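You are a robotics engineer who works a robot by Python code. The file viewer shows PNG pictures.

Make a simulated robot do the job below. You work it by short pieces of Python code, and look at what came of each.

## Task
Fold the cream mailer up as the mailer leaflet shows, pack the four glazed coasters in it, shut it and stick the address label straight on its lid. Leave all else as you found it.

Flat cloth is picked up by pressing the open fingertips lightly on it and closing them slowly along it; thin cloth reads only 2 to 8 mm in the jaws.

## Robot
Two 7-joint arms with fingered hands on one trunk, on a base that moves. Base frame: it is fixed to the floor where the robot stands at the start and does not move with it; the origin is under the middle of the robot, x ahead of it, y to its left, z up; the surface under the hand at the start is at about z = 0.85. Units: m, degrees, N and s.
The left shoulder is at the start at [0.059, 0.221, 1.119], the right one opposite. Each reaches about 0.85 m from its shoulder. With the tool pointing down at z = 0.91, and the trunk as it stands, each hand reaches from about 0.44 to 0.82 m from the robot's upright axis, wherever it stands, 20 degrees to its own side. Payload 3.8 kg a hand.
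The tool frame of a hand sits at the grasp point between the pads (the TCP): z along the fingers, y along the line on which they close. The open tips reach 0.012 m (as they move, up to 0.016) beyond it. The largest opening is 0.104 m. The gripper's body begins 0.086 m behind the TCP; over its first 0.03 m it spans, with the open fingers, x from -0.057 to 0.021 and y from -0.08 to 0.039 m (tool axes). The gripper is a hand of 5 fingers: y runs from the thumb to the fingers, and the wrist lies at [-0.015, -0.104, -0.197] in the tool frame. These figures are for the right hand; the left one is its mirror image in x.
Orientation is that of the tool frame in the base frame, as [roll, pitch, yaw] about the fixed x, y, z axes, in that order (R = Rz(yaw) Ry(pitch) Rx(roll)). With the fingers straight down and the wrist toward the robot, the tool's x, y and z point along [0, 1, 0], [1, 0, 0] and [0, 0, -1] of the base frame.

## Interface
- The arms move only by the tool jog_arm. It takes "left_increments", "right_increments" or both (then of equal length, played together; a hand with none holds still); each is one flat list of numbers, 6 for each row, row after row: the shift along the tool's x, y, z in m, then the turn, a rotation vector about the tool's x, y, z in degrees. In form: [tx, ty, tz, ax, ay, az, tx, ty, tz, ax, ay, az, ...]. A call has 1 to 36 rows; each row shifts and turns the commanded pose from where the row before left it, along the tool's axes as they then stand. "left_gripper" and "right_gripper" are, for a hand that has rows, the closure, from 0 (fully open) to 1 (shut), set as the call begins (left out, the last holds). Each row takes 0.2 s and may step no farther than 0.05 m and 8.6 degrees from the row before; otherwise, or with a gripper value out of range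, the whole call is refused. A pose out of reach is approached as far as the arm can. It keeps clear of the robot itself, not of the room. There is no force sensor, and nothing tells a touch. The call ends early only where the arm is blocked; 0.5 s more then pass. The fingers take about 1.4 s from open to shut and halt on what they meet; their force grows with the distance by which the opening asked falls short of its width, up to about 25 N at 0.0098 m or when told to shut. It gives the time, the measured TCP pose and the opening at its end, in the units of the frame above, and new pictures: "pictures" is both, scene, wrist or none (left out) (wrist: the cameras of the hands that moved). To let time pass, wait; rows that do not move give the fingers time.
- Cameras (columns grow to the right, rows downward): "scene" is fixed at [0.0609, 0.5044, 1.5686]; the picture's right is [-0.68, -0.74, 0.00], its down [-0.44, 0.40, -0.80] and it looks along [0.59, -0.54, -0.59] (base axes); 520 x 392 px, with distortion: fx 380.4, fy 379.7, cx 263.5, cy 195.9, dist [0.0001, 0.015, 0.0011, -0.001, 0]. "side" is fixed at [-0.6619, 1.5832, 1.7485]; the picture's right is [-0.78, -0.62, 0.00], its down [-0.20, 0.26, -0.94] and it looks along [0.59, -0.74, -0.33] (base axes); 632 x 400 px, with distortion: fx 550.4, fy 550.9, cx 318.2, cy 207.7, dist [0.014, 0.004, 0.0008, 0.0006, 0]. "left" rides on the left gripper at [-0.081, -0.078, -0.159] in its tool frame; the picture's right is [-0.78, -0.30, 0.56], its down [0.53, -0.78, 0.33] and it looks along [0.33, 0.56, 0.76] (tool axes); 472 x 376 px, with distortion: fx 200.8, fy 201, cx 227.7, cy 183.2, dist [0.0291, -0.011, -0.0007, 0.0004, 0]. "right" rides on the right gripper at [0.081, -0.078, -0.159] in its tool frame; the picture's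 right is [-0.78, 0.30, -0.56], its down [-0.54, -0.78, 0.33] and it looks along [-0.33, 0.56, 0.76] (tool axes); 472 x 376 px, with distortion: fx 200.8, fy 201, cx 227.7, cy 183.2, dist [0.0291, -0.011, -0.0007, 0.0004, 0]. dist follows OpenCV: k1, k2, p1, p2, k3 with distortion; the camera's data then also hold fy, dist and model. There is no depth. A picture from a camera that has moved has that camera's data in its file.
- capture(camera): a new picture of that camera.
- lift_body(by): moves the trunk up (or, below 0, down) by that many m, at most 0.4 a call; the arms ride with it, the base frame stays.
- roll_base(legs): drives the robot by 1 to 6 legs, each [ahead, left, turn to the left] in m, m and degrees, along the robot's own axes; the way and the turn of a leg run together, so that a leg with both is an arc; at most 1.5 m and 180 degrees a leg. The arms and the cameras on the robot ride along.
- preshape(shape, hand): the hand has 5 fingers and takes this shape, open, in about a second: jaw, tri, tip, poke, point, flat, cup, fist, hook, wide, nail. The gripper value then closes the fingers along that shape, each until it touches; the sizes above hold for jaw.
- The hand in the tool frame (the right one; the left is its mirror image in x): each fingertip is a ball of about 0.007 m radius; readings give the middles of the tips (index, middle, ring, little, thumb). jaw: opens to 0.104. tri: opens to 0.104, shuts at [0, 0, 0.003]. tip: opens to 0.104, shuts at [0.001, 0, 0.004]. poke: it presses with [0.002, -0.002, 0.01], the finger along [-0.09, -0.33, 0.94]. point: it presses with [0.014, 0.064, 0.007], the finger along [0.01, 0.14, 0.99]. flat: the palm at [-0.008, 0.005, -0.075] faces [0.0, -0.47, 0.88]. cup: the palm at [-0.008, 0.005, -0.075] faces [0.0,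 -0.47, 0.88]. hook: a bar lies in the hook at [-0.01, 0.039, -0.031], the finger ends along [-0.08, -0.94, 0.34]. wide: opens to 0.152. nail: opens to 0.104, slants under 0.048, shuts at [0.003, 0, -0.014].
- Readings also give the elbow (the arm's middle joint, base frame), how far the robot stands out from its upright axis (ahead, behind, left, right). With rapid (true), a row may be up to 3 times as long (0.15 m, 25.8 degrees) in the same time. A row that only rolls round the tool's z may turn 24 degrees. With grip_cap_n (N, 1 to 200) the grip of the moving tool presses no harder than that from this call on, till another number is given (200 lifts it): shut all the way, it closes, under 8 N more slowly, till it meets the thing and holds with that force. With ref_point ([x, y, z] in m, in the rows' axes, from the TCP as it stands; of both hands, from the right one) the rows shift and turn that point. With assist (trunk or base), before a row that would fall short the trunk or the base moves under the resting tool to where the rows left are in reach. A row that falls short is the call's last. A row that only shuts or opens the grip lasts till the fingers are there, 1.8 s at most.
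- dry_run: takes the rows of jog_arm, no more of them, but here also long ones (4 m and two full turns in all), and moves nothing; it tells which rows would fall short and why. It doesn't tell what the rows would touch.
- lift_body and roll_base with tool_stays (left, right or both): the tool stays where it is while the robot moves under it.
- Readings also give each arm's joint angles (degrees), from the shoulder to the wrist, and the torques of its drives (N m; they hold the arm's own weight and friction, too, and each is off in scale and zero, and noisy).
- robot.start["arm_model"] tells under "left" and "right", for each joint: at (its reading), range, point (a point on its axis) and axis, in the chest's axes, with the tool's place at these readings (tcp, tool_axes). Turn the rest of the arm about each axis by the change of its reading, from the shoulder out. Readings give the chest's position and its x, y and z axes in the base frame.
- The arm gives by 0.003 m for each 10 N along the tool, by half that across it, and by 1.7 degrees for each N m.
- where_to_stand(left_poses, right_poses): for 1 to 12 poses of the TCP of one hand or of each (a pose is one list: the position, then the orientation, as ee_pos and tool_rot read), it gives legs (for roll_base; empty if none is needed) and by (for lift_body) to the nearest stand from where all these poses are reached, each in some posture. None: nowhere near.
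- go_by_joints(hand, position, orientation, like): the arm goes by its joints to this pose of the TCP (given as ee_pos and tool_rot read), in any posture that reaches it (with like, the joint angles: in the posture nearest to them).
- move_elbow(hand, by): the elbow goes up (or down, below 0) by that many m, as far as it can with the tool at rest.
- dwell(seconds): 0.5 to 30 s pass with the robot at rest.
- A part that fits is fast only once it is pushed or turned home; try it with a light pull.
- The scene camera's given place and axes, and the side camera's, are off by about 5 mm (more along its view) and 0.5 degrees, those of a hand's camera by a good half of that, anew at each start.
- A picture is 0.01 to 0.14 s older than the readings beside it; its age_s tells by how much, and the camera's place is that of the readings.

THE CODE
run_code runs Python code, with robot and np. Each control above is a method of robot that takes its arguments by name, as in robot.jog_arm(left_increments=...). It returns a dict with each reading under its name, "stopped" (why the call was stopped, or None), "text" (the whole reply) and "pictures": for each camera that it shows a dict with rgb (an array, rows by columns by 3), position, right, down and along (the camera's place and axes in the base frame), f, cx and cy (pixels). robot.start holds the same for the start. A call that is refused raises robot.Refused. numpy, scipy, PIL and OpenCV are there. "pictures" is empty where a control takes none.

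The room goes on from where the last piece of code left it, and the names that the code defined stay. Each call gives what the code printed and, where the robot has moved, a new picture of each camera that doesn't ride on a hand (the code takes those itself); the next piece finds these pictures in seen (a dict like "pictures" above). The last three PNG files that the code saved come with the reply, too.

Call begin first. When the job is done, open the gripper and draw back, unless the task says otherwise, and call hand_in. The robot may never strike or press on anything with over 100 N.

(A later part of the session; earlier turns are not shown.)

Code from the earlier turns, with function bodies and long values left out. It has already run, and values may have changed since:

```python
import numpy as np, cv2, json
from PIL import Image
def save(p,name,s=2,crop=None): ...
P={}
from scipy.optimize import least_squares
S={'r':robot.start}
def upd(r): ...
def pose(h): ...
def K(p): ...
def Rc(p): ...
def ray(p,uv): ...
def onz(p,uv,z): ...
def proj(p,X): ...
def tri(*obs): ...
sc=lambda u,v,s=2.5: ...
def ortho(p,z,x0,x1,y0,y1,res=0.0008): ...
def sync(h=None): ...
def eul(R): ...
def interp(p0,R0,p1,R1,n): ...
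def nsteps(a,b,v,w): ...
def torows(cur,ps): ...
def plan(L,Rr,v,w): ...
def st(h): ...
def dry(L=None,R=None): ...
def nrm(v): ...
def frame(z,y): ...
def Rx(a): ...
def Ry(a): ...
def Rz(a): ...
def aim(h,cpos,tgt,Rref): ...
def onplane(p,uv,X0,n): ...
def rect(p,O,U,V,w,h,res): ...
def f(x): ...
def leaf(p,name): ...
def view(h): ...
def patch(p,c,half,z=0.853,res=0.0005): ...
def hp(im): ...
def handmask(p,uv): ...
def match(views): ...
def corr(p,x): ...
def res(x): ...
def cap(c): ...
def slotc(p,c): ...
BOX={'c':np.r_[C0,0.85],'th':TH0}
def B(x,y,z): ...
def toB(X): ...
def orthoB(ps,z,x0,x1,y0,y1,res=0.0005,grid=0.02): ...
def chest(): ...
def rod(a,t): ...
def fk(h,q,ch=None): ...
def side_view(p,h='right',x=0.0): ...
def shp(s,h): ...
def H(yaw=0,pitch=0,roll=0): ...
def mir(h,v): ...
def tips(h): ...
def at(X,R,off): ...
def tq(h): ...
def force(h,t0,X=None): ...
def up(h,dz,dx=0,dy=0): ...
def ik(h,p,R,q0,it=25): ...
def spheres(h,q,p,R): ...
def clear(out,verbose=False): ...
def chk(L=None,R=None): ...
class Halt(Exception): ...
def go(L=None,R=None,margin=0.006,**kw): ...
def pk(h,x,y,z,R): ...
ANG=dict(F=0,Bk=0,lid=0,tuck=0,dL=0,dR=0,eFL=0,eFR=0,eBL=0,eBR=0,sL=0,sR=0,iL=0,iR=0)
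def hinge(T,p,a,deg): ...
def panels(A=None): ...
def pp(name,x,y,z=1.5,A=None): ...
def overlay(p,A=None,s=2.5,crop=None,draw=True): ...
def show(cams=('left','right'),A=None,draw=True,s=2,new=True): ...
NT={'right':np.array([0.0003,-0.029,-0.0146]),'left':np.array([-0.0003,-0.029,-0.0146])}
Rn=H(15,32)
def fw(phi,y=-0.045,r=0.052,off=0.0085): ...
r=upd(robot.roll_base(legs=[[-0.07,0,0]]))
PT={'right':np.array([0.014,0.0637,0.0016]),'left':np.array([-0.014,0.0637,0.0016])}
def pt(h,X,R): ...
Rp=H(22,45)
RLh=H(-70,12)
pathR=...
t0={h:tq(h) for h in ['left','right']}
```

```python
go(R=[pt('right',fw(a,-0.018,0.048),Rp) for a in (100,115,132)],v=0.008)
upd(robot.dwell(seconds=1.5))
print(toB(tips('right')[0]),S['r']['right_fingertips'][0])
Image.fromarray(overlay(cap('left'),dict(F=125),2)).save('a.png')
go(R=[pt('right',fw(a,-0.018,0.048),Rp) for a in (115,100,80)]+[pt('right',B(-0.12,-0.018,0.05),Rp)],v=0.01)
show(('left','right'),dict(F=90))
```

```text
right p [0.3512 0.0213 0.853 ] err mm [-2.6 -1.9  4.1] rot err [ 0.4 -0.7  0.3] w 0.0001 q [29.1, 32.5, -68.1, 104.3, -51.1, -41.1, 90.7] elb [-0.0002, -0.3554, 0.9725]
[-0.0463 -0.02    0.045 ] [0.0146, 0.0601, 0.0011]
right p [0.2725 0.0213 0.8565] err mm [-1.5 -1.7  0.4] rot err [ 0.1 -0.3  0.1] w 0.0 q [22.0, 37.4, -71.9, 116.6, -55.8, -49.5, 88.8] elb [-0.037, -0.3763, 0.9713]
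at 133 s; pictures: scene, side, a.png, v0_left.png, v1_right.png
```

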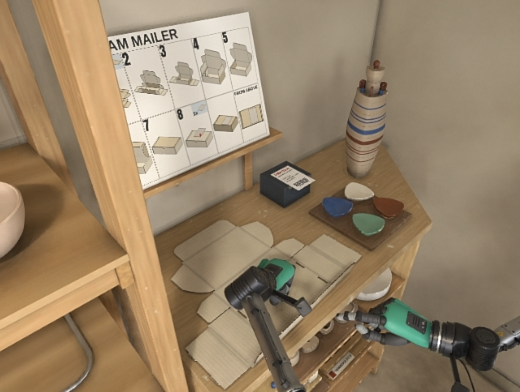

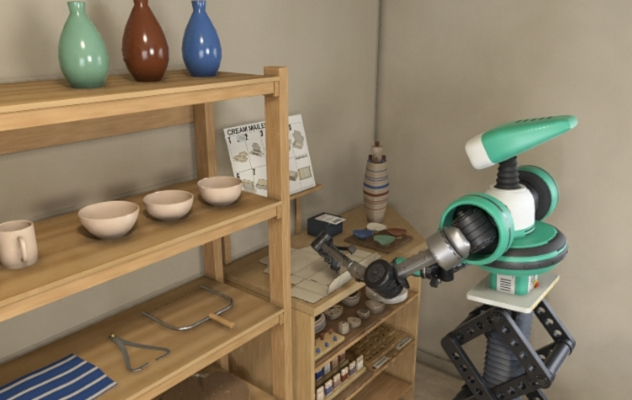

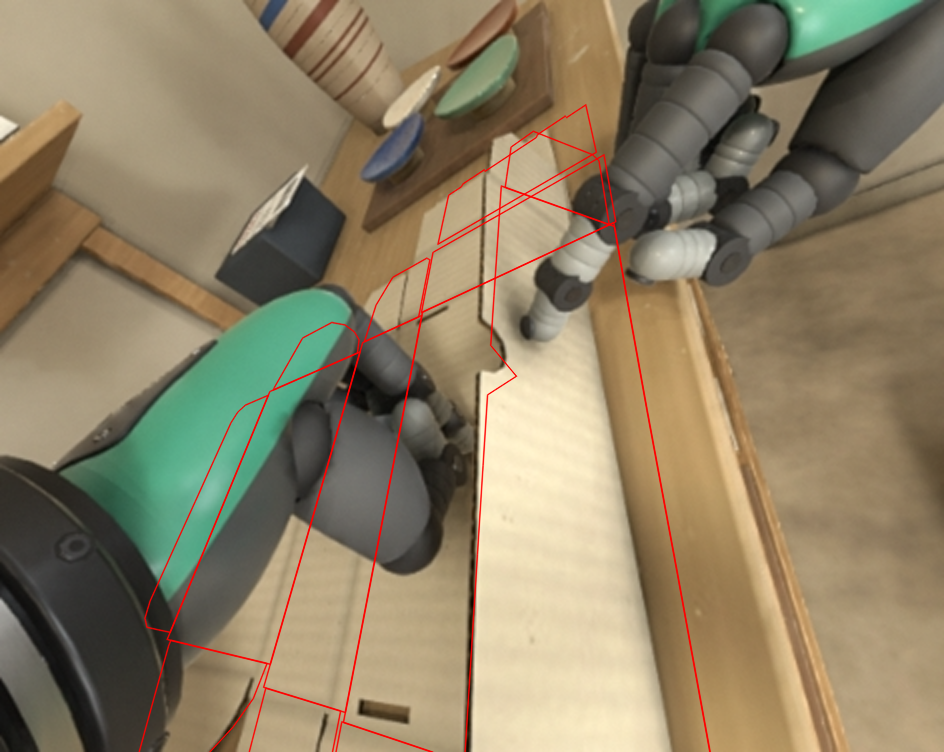

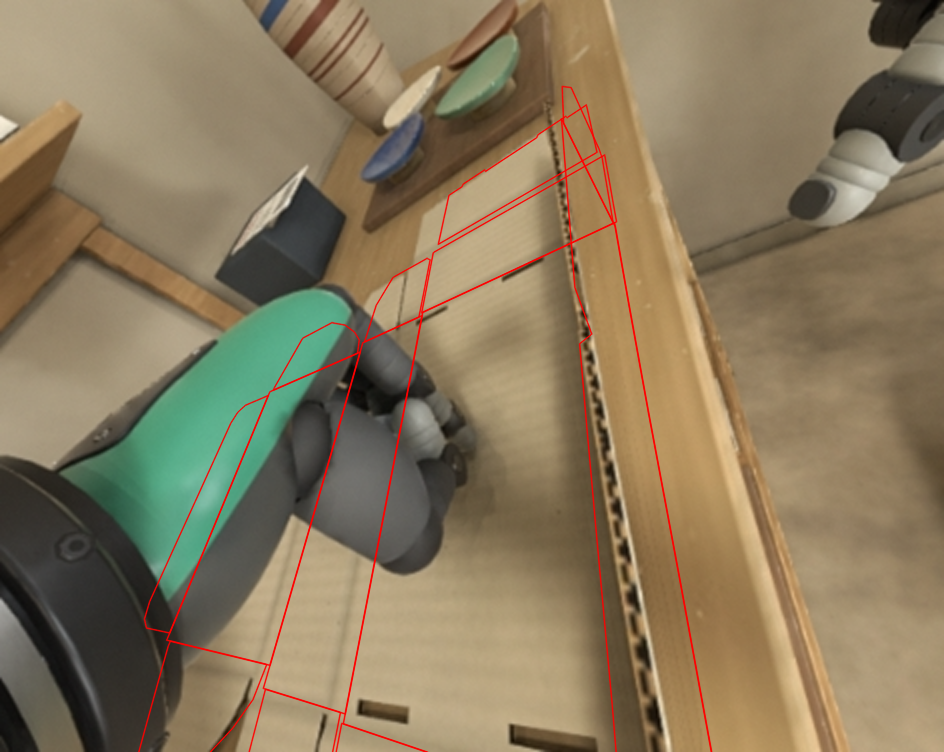

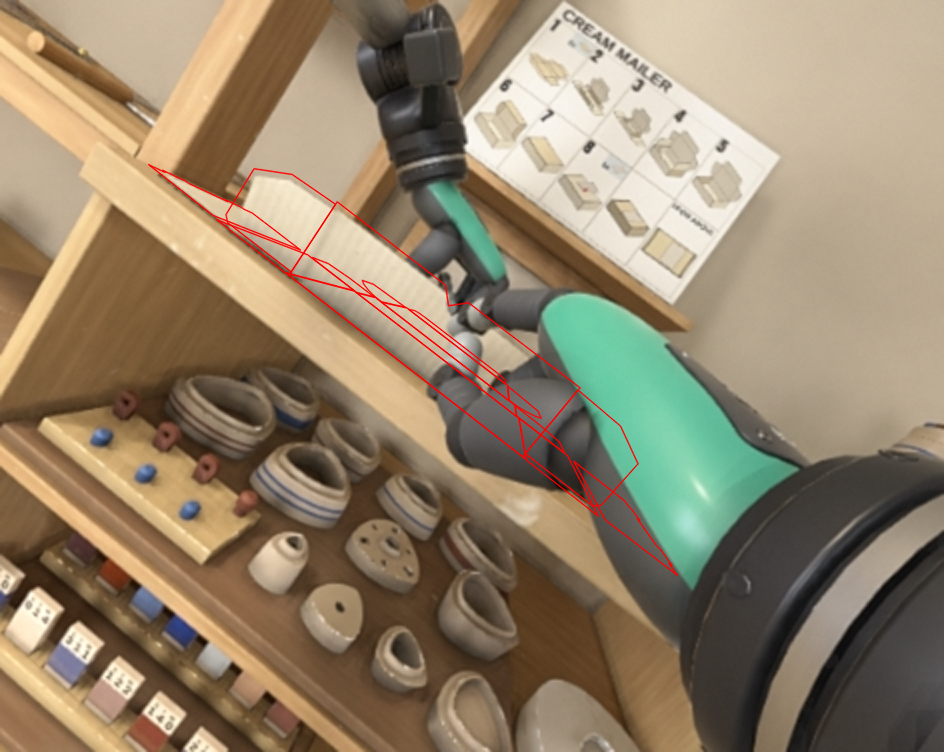

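```python
def fit(obs,keys,s=2,apply=True,pose_=True):
    "obs: (cam, panel, x, y, u, v[, z])  or line obs (cam, panel,(x1,y1),(x2,y2),u,v)"
    c0=BOX['c'].copy();th0=BOX['th']
    def f(x):
        if pose_: BOX['c']=c0+np.array([x[0],x[1],0])/1000;BOX['th']=th0+x[2]
        A={k:ANG[k]+x[3+i] for i,k in enumerate(keys)};r=[]
        for o in obs:
            p=P[o[0]] if isinstance(o[0],str) else o[0];uv=np.array(sc(o[4],o[5],s))
            if p['h']=='scene': uv=np.array(sc(o[4],o[5],3.5))+[140,170]
            z=o[6] if len(o)>6 else (3 if o[1]=='floor' else 1.5)
            if isinstance(o[2],tuple):
                a=proj(p,pp(o[1],*o[2],z,A))[0];b=proj(p,pp(o[1],*o[3],z,A))[0];d=nrm(b-a);r.append(d[0]*(uv-a)[1]-d[1]*(uv-a)[0])
            else: r+=list(proj(p,pp(o[1],o[2],o[3],z,A))[0]-uv)
        return np.r_[r,x*0.01]
    so=least_squares(f,np.zeros(3+len(keys)),diff_step=None);r=f(so.x)
    A={k:round(ANG[k]+so.x[3+i],1) for i,k in enumerate(keys)};print(BOX,A,'res',np.round(r[:-len(so.x)],1))
    if apply: ANG.update(A)
    else: BOX['c']=c0;BOX['th']=th0
ANG['F']=90
sl=[('left','floor',35,-102,432,315),('left','floor',-35,-102,523,269),('left','floor',35,102,383,712),('left','floor',-35,102,554,738)]
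fit(sl+[('left','F',-128,10,478,374),('left','F',-128,-10,481,319)],['F'])
fit(sl+[('left','F',(-128,10),(-128,100),633,620),('left','F',(-128,-10),(-128,-100),570,250)],['F'])
```

```text
{'c': array([0.4467, 0.0688, 0.85  ]), 'th': np.float64(3.5415507272262254)} {'F': np.float64(108.9)} res [-0.8 -1.6 -0.5 -2.2 -0.5 -0.   0.2  2.  -0.4 -3.  -1.3  0.9]
{'c': array([0.447 , 0.0685, 0.85  ]), 'th': np.float64(3.664294062730639)} {'F': np.float64(75.8)} res [-1.  -1.6 -0.8 -2.2 -0.5 -0.4  0.1  1.1  0.4  0.8]
at 133 s; pictures: none, as the robot has not moved
```

```python
go(L=up('left',0.02,0.012,0.0),q=True)
go(L=pk('left',0.012,0.0,0.02,RLh),q=True)
go(L=pk('left',0.012,0.0,0.002,RLh),v=0.008)
print(S['r']['left_fingertips'][0])
go(R=[pt('right',fw(a,-0.015,0.05),Rp) for a in (65,85,100,115,130,139)],v=0.008)
print(toB(tips('right')[0]),S['r']['right_fingertips'][0])
Image.fromarray(overlay(cap('left'),dict(F=125),2)).save('a.png');PA=P['left']
go(R=[pt('right',fw(a,-0.015,0.048),Rp) for a in (115,100,80)]+[pt('right',B(-0.12,-0.018,0.05),Rp)],v=0.01,q=True)
show(('left',),dict(F=90))
```

```text
left p [0.4622 0.0699 0.8643] err mm [ 2.  -1.7  9.1] rot err [-0.2 -0.6 -0. ] w 0.0 q [53.2, 19.8, -39.1, 59.1, 80.9, -63.2, -59.4] elb [0.1086, 0.3005, 1.0358]
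[-0.0015, -0.0003, 0.0031]
right p [0.3726 0.0203 0.8494] err mm [-4.  -0.8  2.6] rot err [ 0.2 -0.7  0.1] w 0.0 q [30.9, 31.1, -67.1, 100.1, -50.6, -38.3, 91.7] elb [0.0095, -0.3487, 0.9733]
[-0.0403 -0.0162  0.0457] [0.014, 0.0636, -0.0011]
at 142 s; pictures: scene, side, a.png, v0_left.png
```

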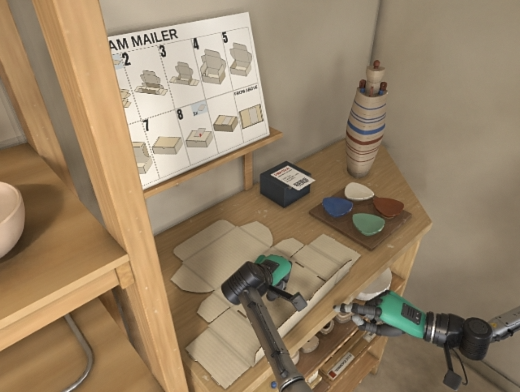

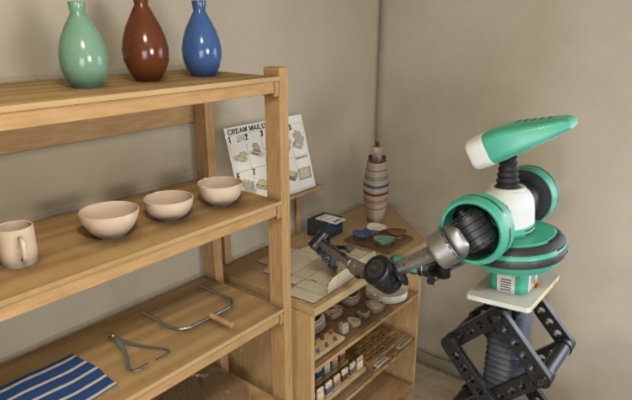

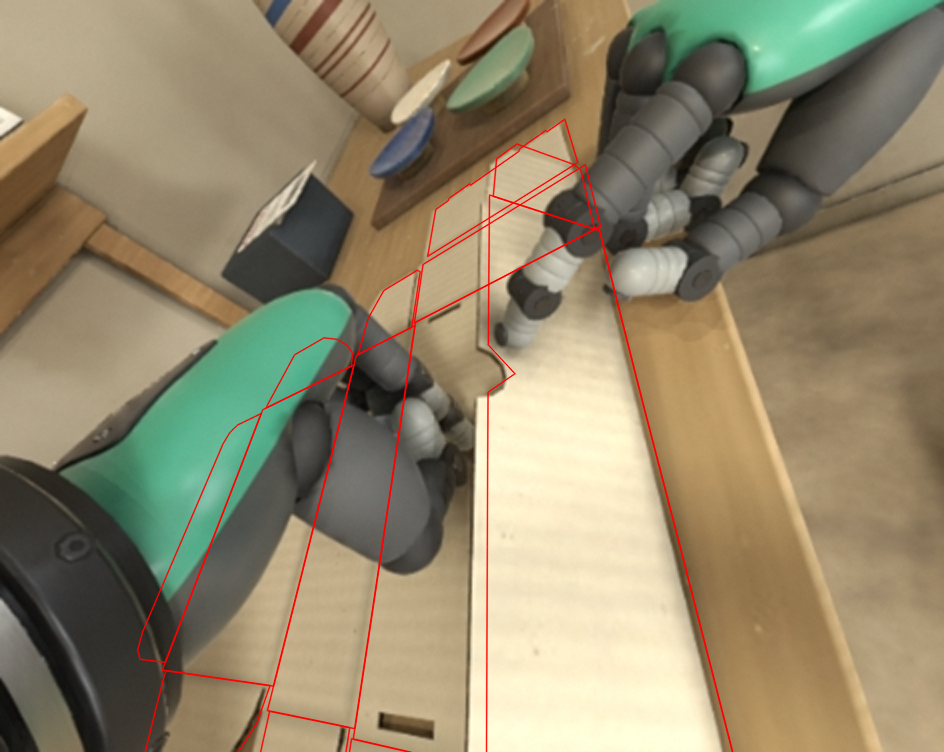

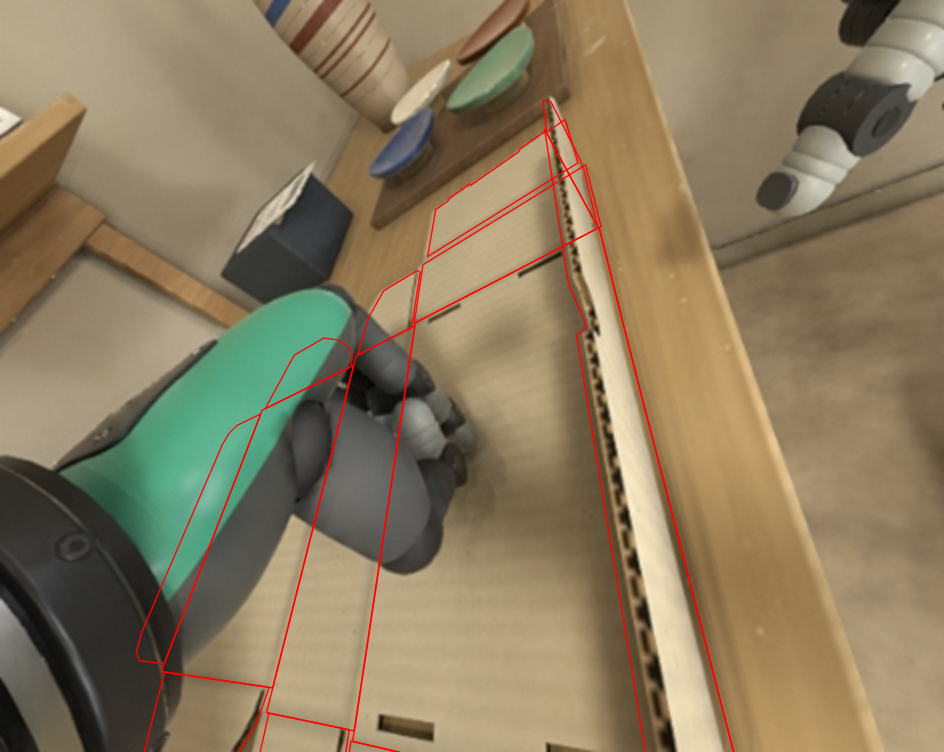

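```python
go(R=[pt('right',fw(a,-0.015,0.05),Rp) for a in (80,100,115,130,142)],v=0.008,q=True)
upd(robot.dwell(seconds=4))
Image.fromarray(overlay(cap('left'),dict(F=130),2)).save('a.png');PA=P['left']
go(R=[pt('right',fw(a,-0.015,0.048),Rp) for a in (115,100,80)]+[pt('right',B(-0.12,-0.018,0.05),Rp)],v=0.01,q=True)
Image.fromarray(overlay(cap('left'),dict(F=90),2)).save('b.png')
upd(robot.dwell(seconds=10))
show(('left',),dict(F=90))
```

```text
at 162 s; pictures: scene, side, a.png, b.png, v0_left.png
```

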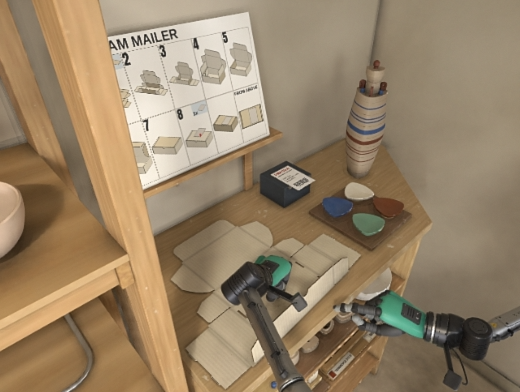

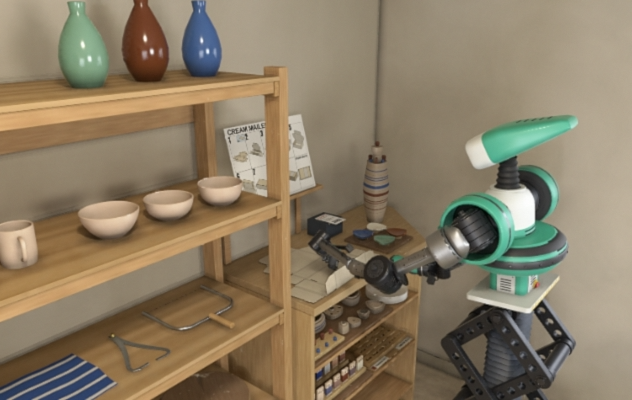

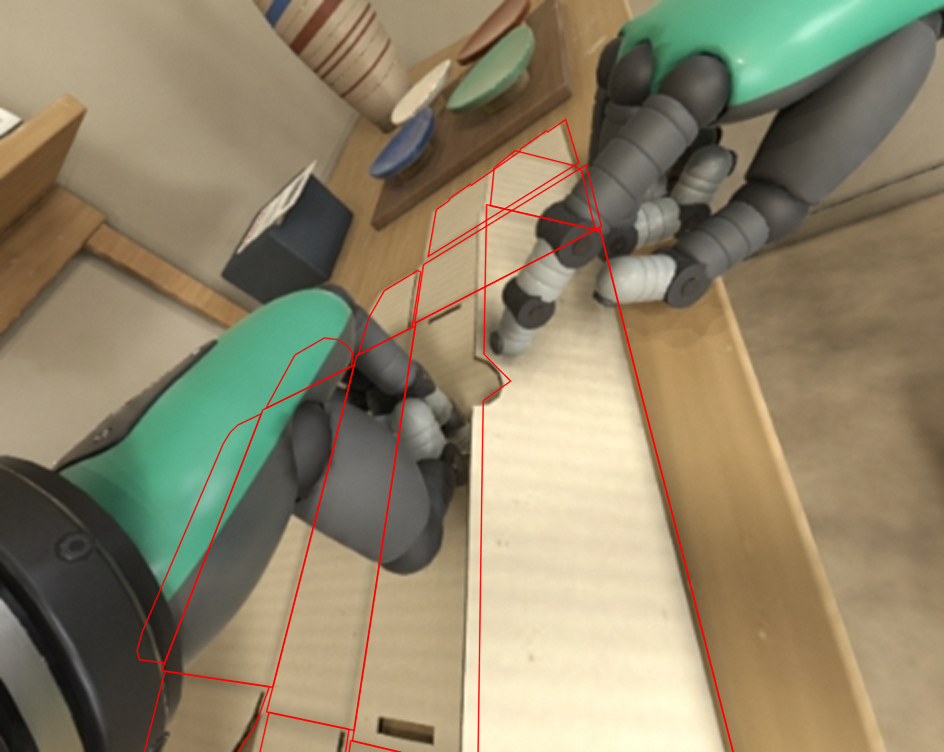

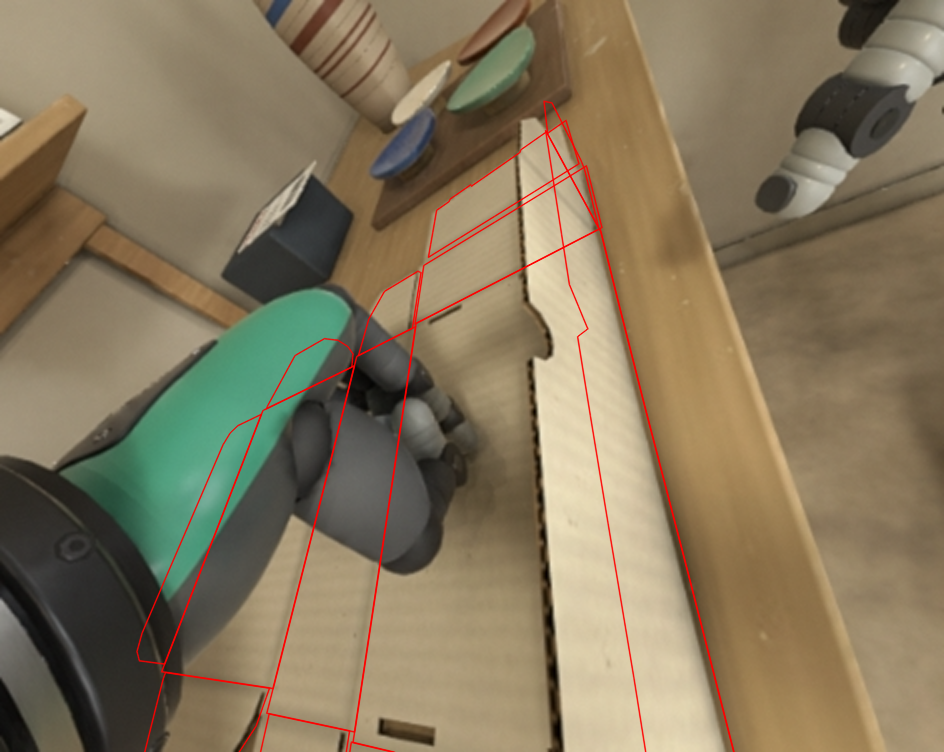

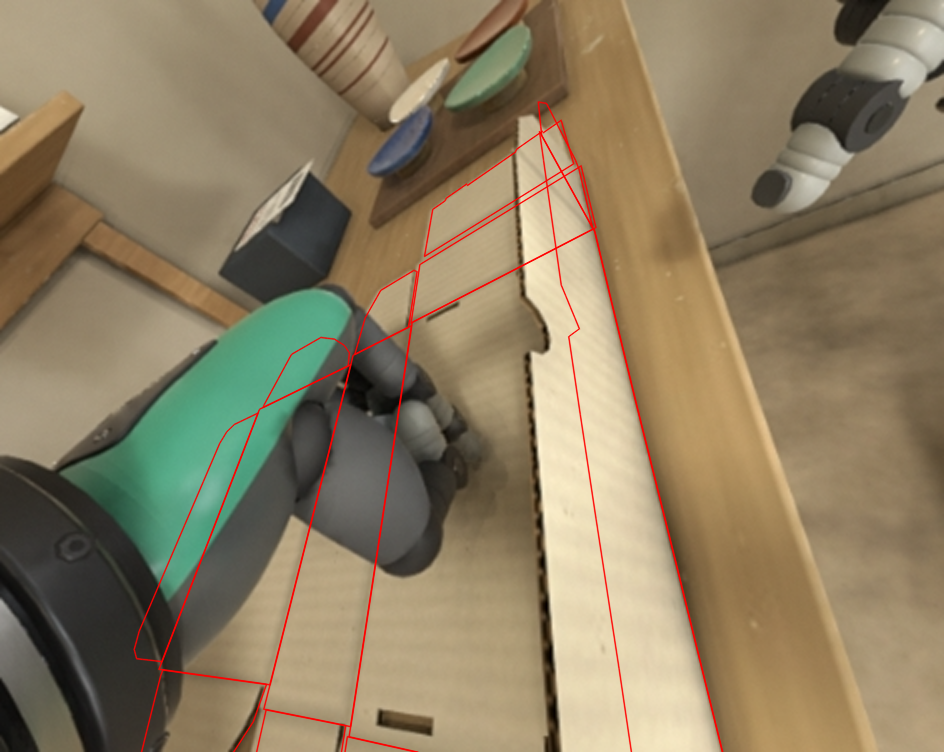

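```python
sl=[('left','floor',35,-102,443,311),('left','floor',35,102,405,721)]
fit(sl+[('left','F',-128,10,527,353),('left','F',-128,-10,520,295),('left','F',(-128,10),(-128,100),547,680)],['F'],pose_=False)
Rq=H(35,12)
def fi(phi,y=-0.06,r=0.05): return fw(phi,y,r,-0.0085)
go(R=[pt('right',B(-0.12,-0.05,0.09),H(30,25)),pt('right',B(-0.035,-0.06,0.09),Rq),pt('right',fi(112),Rq)],v=0.02,q=True)
go(R=[pt('right',fi(a),Rq) for a in (100,85,68)],v=0.008)
upd(robot.dwell(seconds=1.5))
Image.fromarray(overlay(cap('left'),dict(F=70),2)).save('a.png')
go(R=[pt('right',fi(a),Rq) for a in (85,100,110)]+[pt('right',B(-0.04,-0.07,0.10),Rq)],v=0.012,q=True)
show(('left',),dict(F=90))
```

```text
{'c': array([0.447 , 0.0685, 0.85  ]), 'th': np.float64(3.664294062730639)} {'F': np.float64(102.4)} res [ 0.5 -0.7  0.5  2.9 -0.   1.3  1.8  5.2  1.4]
right p [ 0.3287 -0.0454  0.8909] err mm [-2.1 -1.7  1.5] rot err [ 0.2 -0.1 -0.1] w 0.0001 q [56.8, 49.3, -73.7, 116.8, 32.6, -47.7, 41.6] elb [0.0556, -0.4251, 1.0795]
at 170 s; pictures: scene, side, a.png, v0_left.png
```

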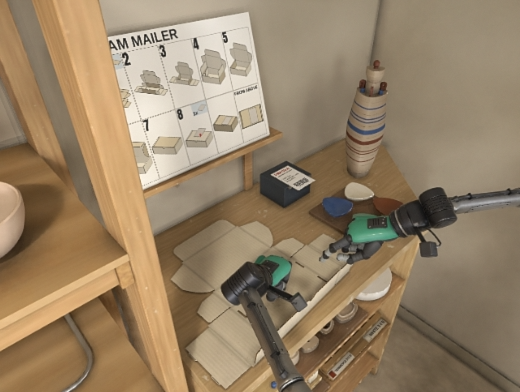

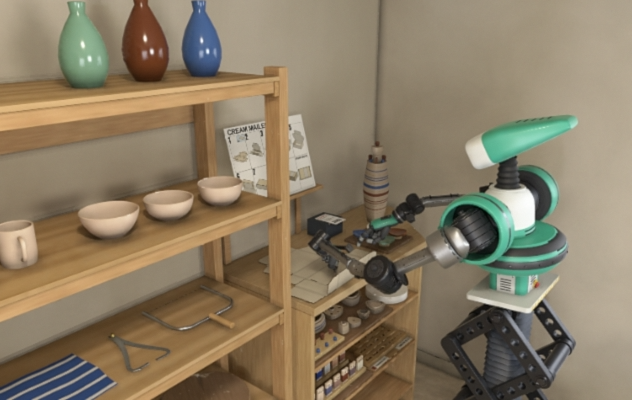

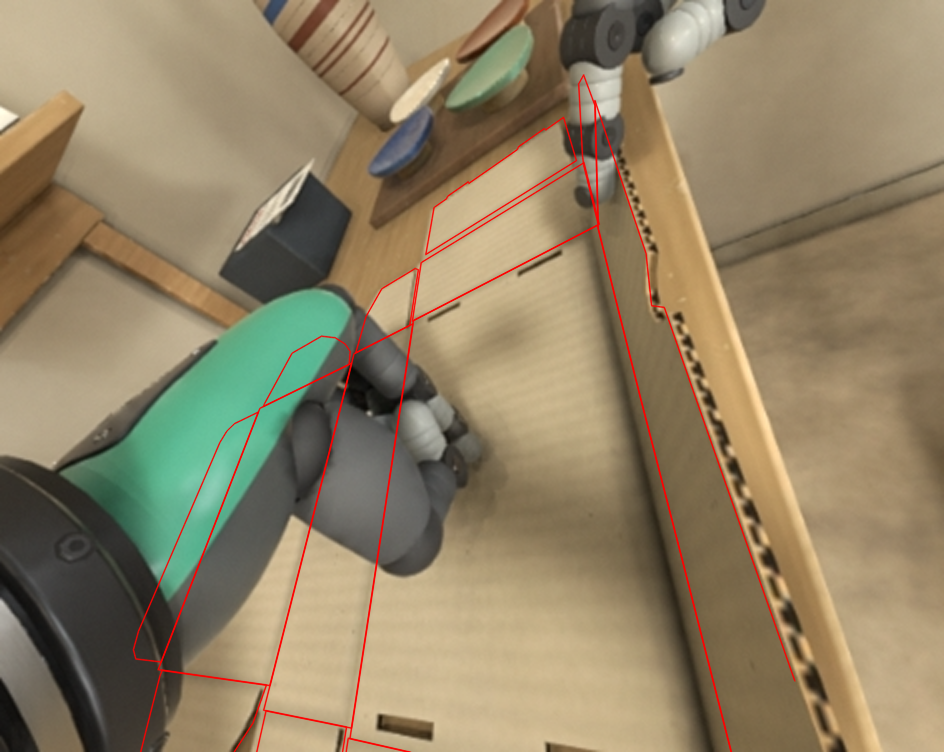

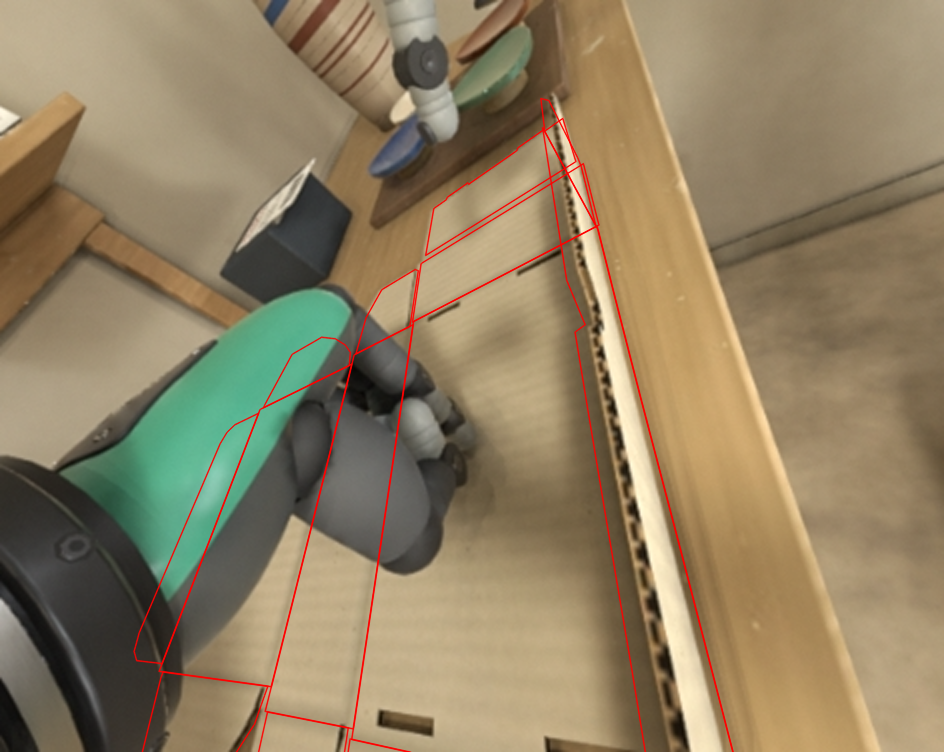

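```python
ANG['F']=86
go(L=up('left',0.12),R=up('right',0.06,0,-0.05),q=True)
go(L=([0.36,0.16,1.02],H(-45,15)),R=([0.36,-0.15,1.03],H(10,15)),q=True)
r=upd(robot.roll_base(legs=[[0.14,0,0]]));sync();print(r['robot x, y, heading'])
shp('nail','right');go(gr=0.58,q=True);upd(robot.dwell(seconds=0.6));print(S['r']['right_fingertips'])
NI={'right':np.array([0.0005,0.029,-0.0137]),'left':np.array([-0.0005,0.029,-0.0137])}
def ni(h,X,R): return at(X,R,NI[h])
RLh=H(-55,12);Rs=H(3,-6)
def bw(phi,r,y,off=0.0085):
    f=np.radians(phi);return B(0.066+r*np.cos(f)+off*np.sin(f),y,0.0015+r*np.sin(f)-off*np.cos(f))
pr=[ni('right',B(0.255,-0.128,0.05),Rs),ni('right',B(0.255,-0.128,0.007),Rs),ni('right',B(0.23,-0.128,0.007),Rs)]+[ni('right',bw(a,0.165,-0.128),H(3,-6)) for a in (10,20,30,40)]
chk(L=[pk('left',0.03,0.0,0.08,RLh),pk('left',0.03,0.0,0.005,RLh)],R=pr);dry(L=[pk('left',0.03,0.0,0.08,RLh),pk('left',0.03,0.0,0.005,RLh)],R=pr);
```

```text
[-0.0128, -0.0002, -0.2]
[[0.0016, 0.0289, -0.014], [-0.009, -0.004, -0.048], [-0.025, -0.0063, -0.0553], [-0.036, -0.0079, -0.0626], [0.001, -0.0304, -0.0148]]
{'left shelf': (0.015, 0, 'wrist'), 'right ledge': (0.038, 12, 'flange')} {'left': array([ 31.,  41., -41., 106.,  62., -50., -18.]), 'right': array([ 77.,  19., -72.,  70.,  48., -73.,  47.])}
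every row is in reach
left fingertips at the last pose, as now bent (base frame): [[0.474, 0.072, 0.854], [0.476, 0.089, 0.903], [0.486, 0.102, 0.91], [0.494, 0.112, 0.915], [0.465, 0.079, 0.897]]
right fingertips at the last pose, as now bent (base frame): [[0.653, -0.046, 0.953], [0.624, -0.058, 0.99], [0.623, -0.074, 0.998], [0.623, -0.085, 1.005], [0.594, -0.049, 0.96]]
at 179 s; pictures: scene, side
```

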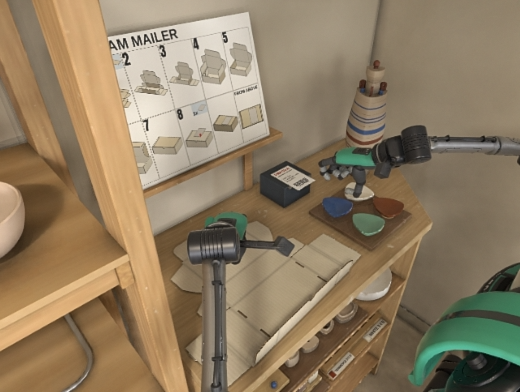

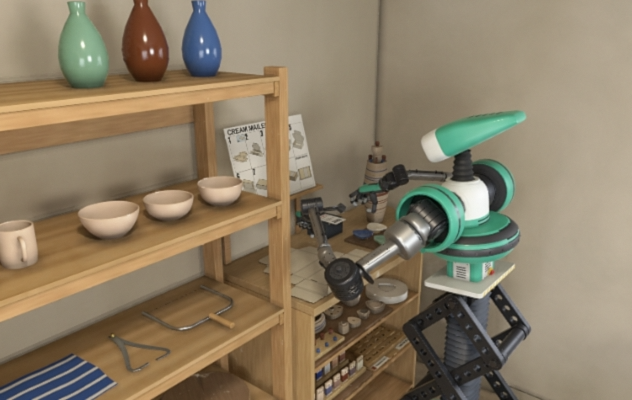

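```python
go(L=pk('left',0.03,0.0,0.08,RLh),R=pr[0],q=True)
show(('left','right'))
go(L=pk('left',0.03,0.0,0.003,RLh),R=ni('right',B(0.257,-0.128,0.016),Rs),v=0.012)
t0={h:tq(h) for h in ['left','right']}
for z in (0.012,0.009,0.007,0.005):
    go(R=ni('right',B(0.257,-0.128,z),Rs),q=True);print(z,force('right',t0['right']),toB(tips('right')[0]),toB(tips('right')[4]))
Image.fromarray(overlay(cap('right'),None,5,(130,140,330,300))).save('a.png')
```

```text
left p [0.4775 0.0727 0.8619] err mm [-0.1 -0.3  5.7] rot err [-0.2 -0.5 -0. ] w 0.0 q [31.1, 41.2, -40.7, 106.0, 61.6, -50.1, -18.0] elb [0.144, 0.3979, 1.0074]
right p [ 0.6833 -0.0457  0.8583] err mm [ 1.9 -0.8  2.9] rot err [ 0.1 -0.2 -0.1] w 0.0437 q [75.7, 0.5, -70.7, 30.5, 48.5, -55.2, 31.3] elb [0.3035, -0.1979, 1.1181]
0.012 [ 0.2764 -0.0281 -0.4446] [ 0.2576 -0.1265  0.0148] [ 0.1987 -0.1263  0.0216]
0.009 [ 0.2199 -0.2448 -0.4009] [ 0.258  -0.1285  0.0119] [ 0.1991 -0.1283  0.0187]
0.007 [ 0.0732 -0.3336 -0.177 ] [ 0.2568 -0.128   0.0098] [ 0.1979 -0.1278  0.0166]
0.005 [ 0.2176 -0.0932 -0.0665] [ 0.2566 -0.129   0.0065] [ 0.1977 -0.1289  0.0133]
at 188 s; pictures: scene, side, v0_left.png, v1_right.png, a.png
```

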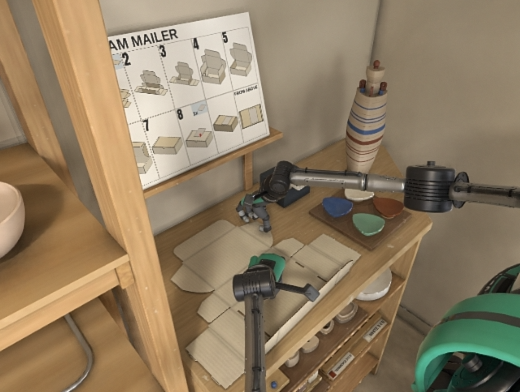

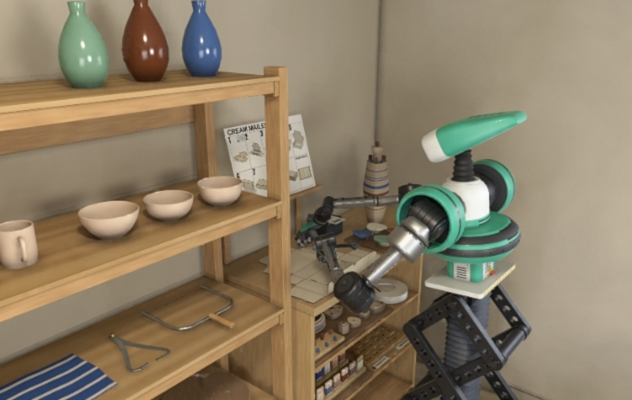

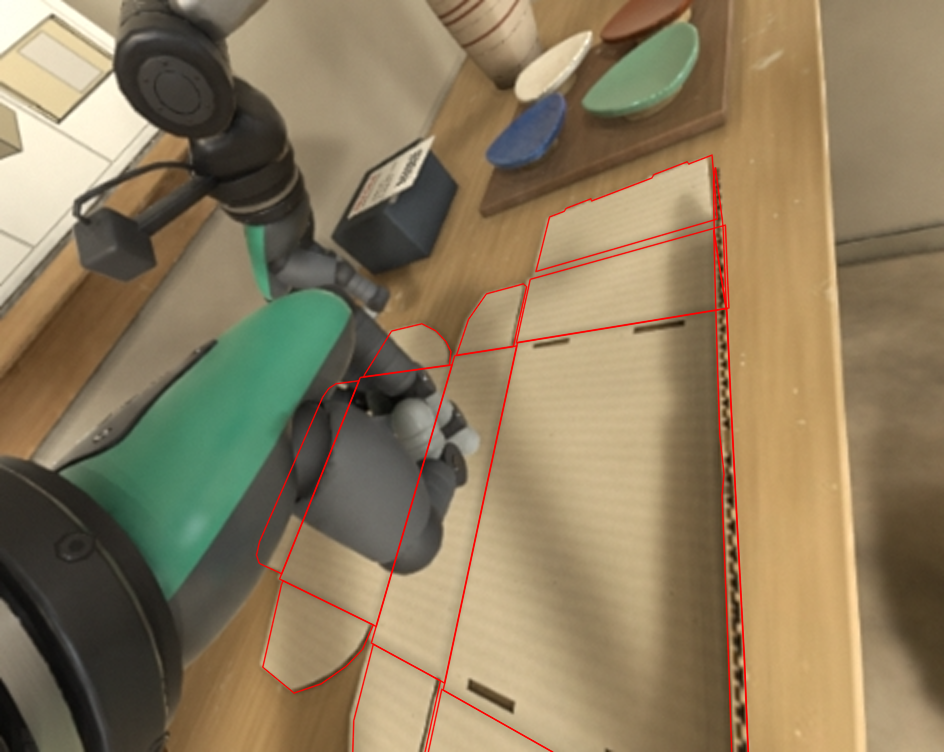

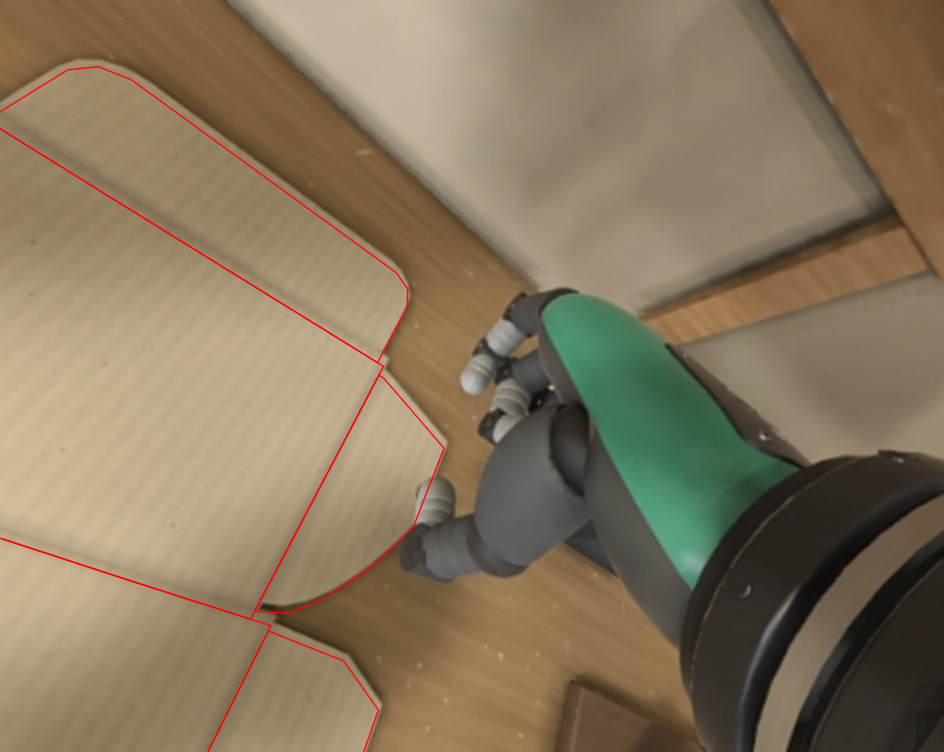

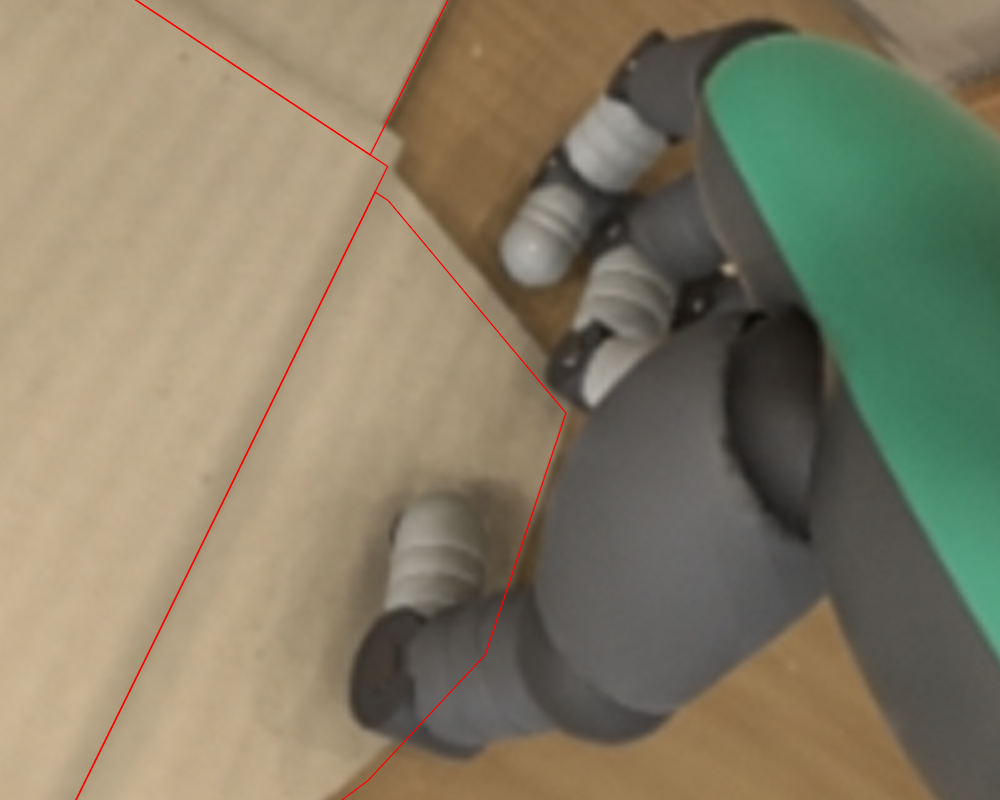

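```python
for z in (0.003,0.001):
    go(R=ni('right',B(0.257,-0.128,z),Rs),q=True);print(z,force('right',t0['right']),toB(tips('right')[0]),toB(tips('right')[4]))
ims=[]
for x in (0.248,0.242,0.237):
    go(R=ni('right',B(x,-0.128,0.002),Rs),q=True,v=0.004);print(x,force('right',t0['right']),toB(tips('right')[0]),toB(tips('right')[4]))
    ims.append(overlay(cap('right'),None,4,(190,150,290,290)))
Image.fromarray(np.hstack(ims)).save('a.png')
show(('left',))
```

```text
0.003 [ 0.3769 -0.4184  2.335 ] [ 0.2575 -0.1276  0.0083] [ 0.1988 -0.1272  0.0133]
0.001 [1.5341 0.225  5.018 ] [ 0.256  -0.126   0.0059] [ 0.1982 -0.1256  0.0123]
0.248 [5.4936 1.6918 5.0744] [ 0.2519 -0.128   0.0059] [ 0.1913 -0.1272  0.0135]
0.242 [6.6794 1.442  2.3829] [ 0.2466 -0.1284  0.0059] [ 0.1863 -0.1281  0.0127]
0.237 [8.2024 0.5953 3.434 ] [ 0.2424 -0.1276  0.0072] [ 0.1812 -0.1269  0.0145]
at 193 s; pictures: scene, side, a.png, v0_left.png
```

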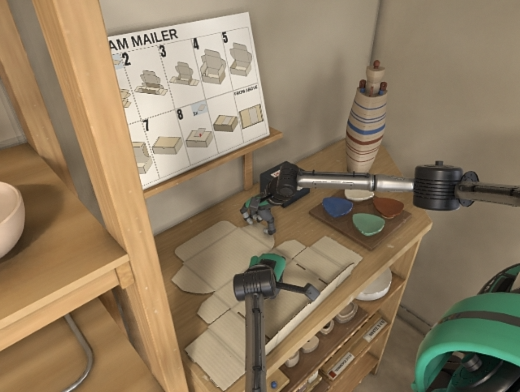

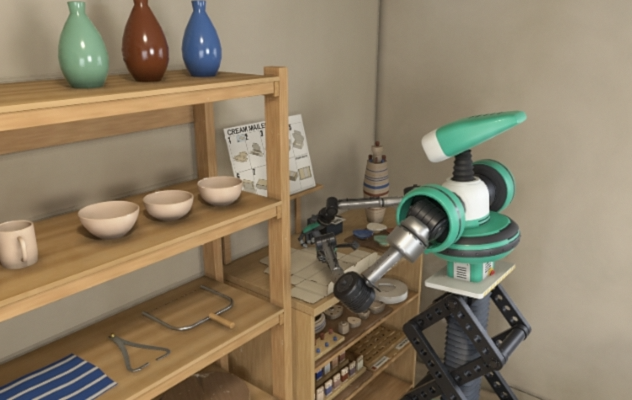

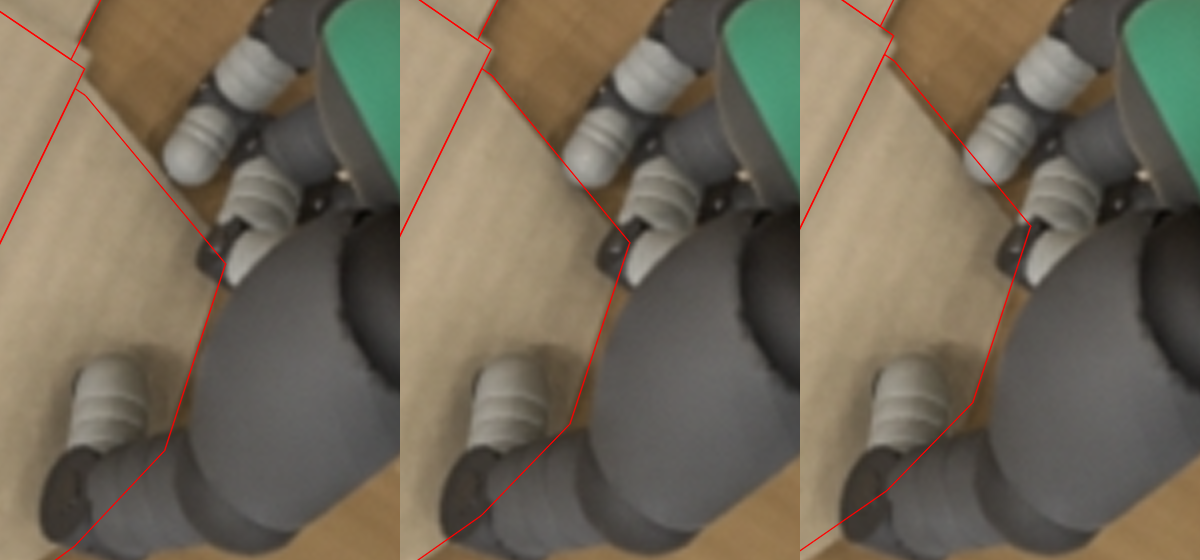

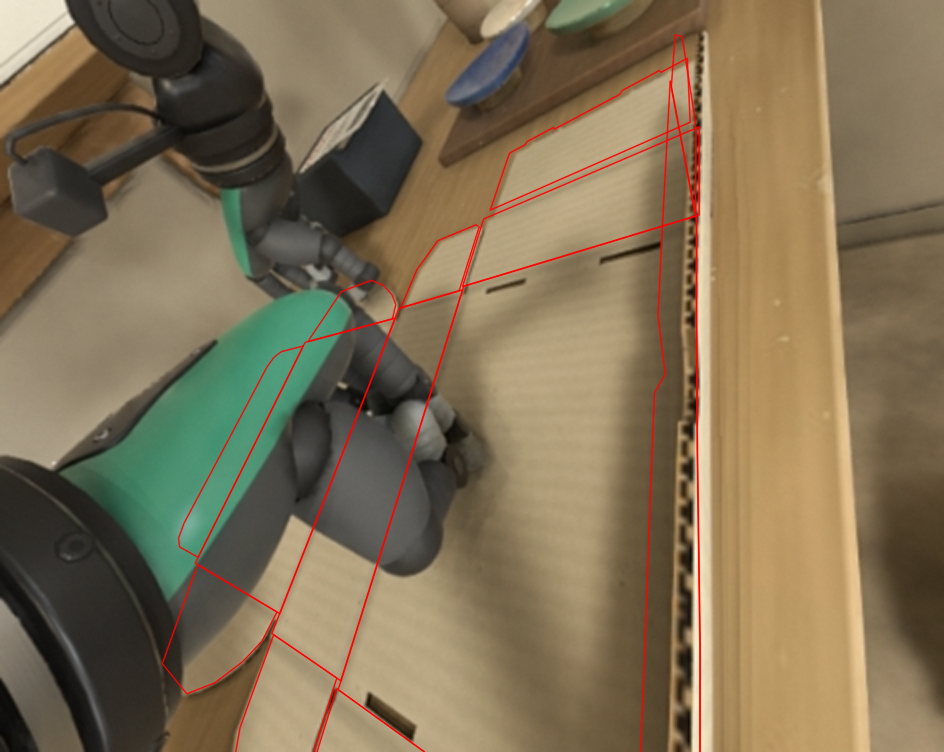

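```python
ims=[]
for x,z in ((0.236,0.012),(0.232,0.025),(0.227,0.04)):
    go(R=ni('right',B(x,-0.128,z),Rs),q=True,v=0.004);print(x,force('right',t0['right']),toB(tips('right')[0]),toB(tips('right')[4]))
    ims.append(overlay(cap('right'),None,4,(190,150,290,290)))
Image.fromarray(np.hstack(ims)).save('a.png')
show(('left',))
```

```text
0.236 [ 8.6599 -1.4479 -1.8185] [ 0.2382 -0.1299  0.0126] [ 0.1786 -0.1292  0.0206]
0.232 [10.1237 -3.2944 -1.4255] [ 0.2362 -0.1311  0.027 ] [ 0.1765 -0.13    0.0341]
0.227 [11.7157 -3.343  -0.6097] [ 0.2315 -0.1316  0.0442] [ 0.1713 -0.1302  0.0504]
at 196 s; pictures: scene, side, a.png, v0_left.png
```

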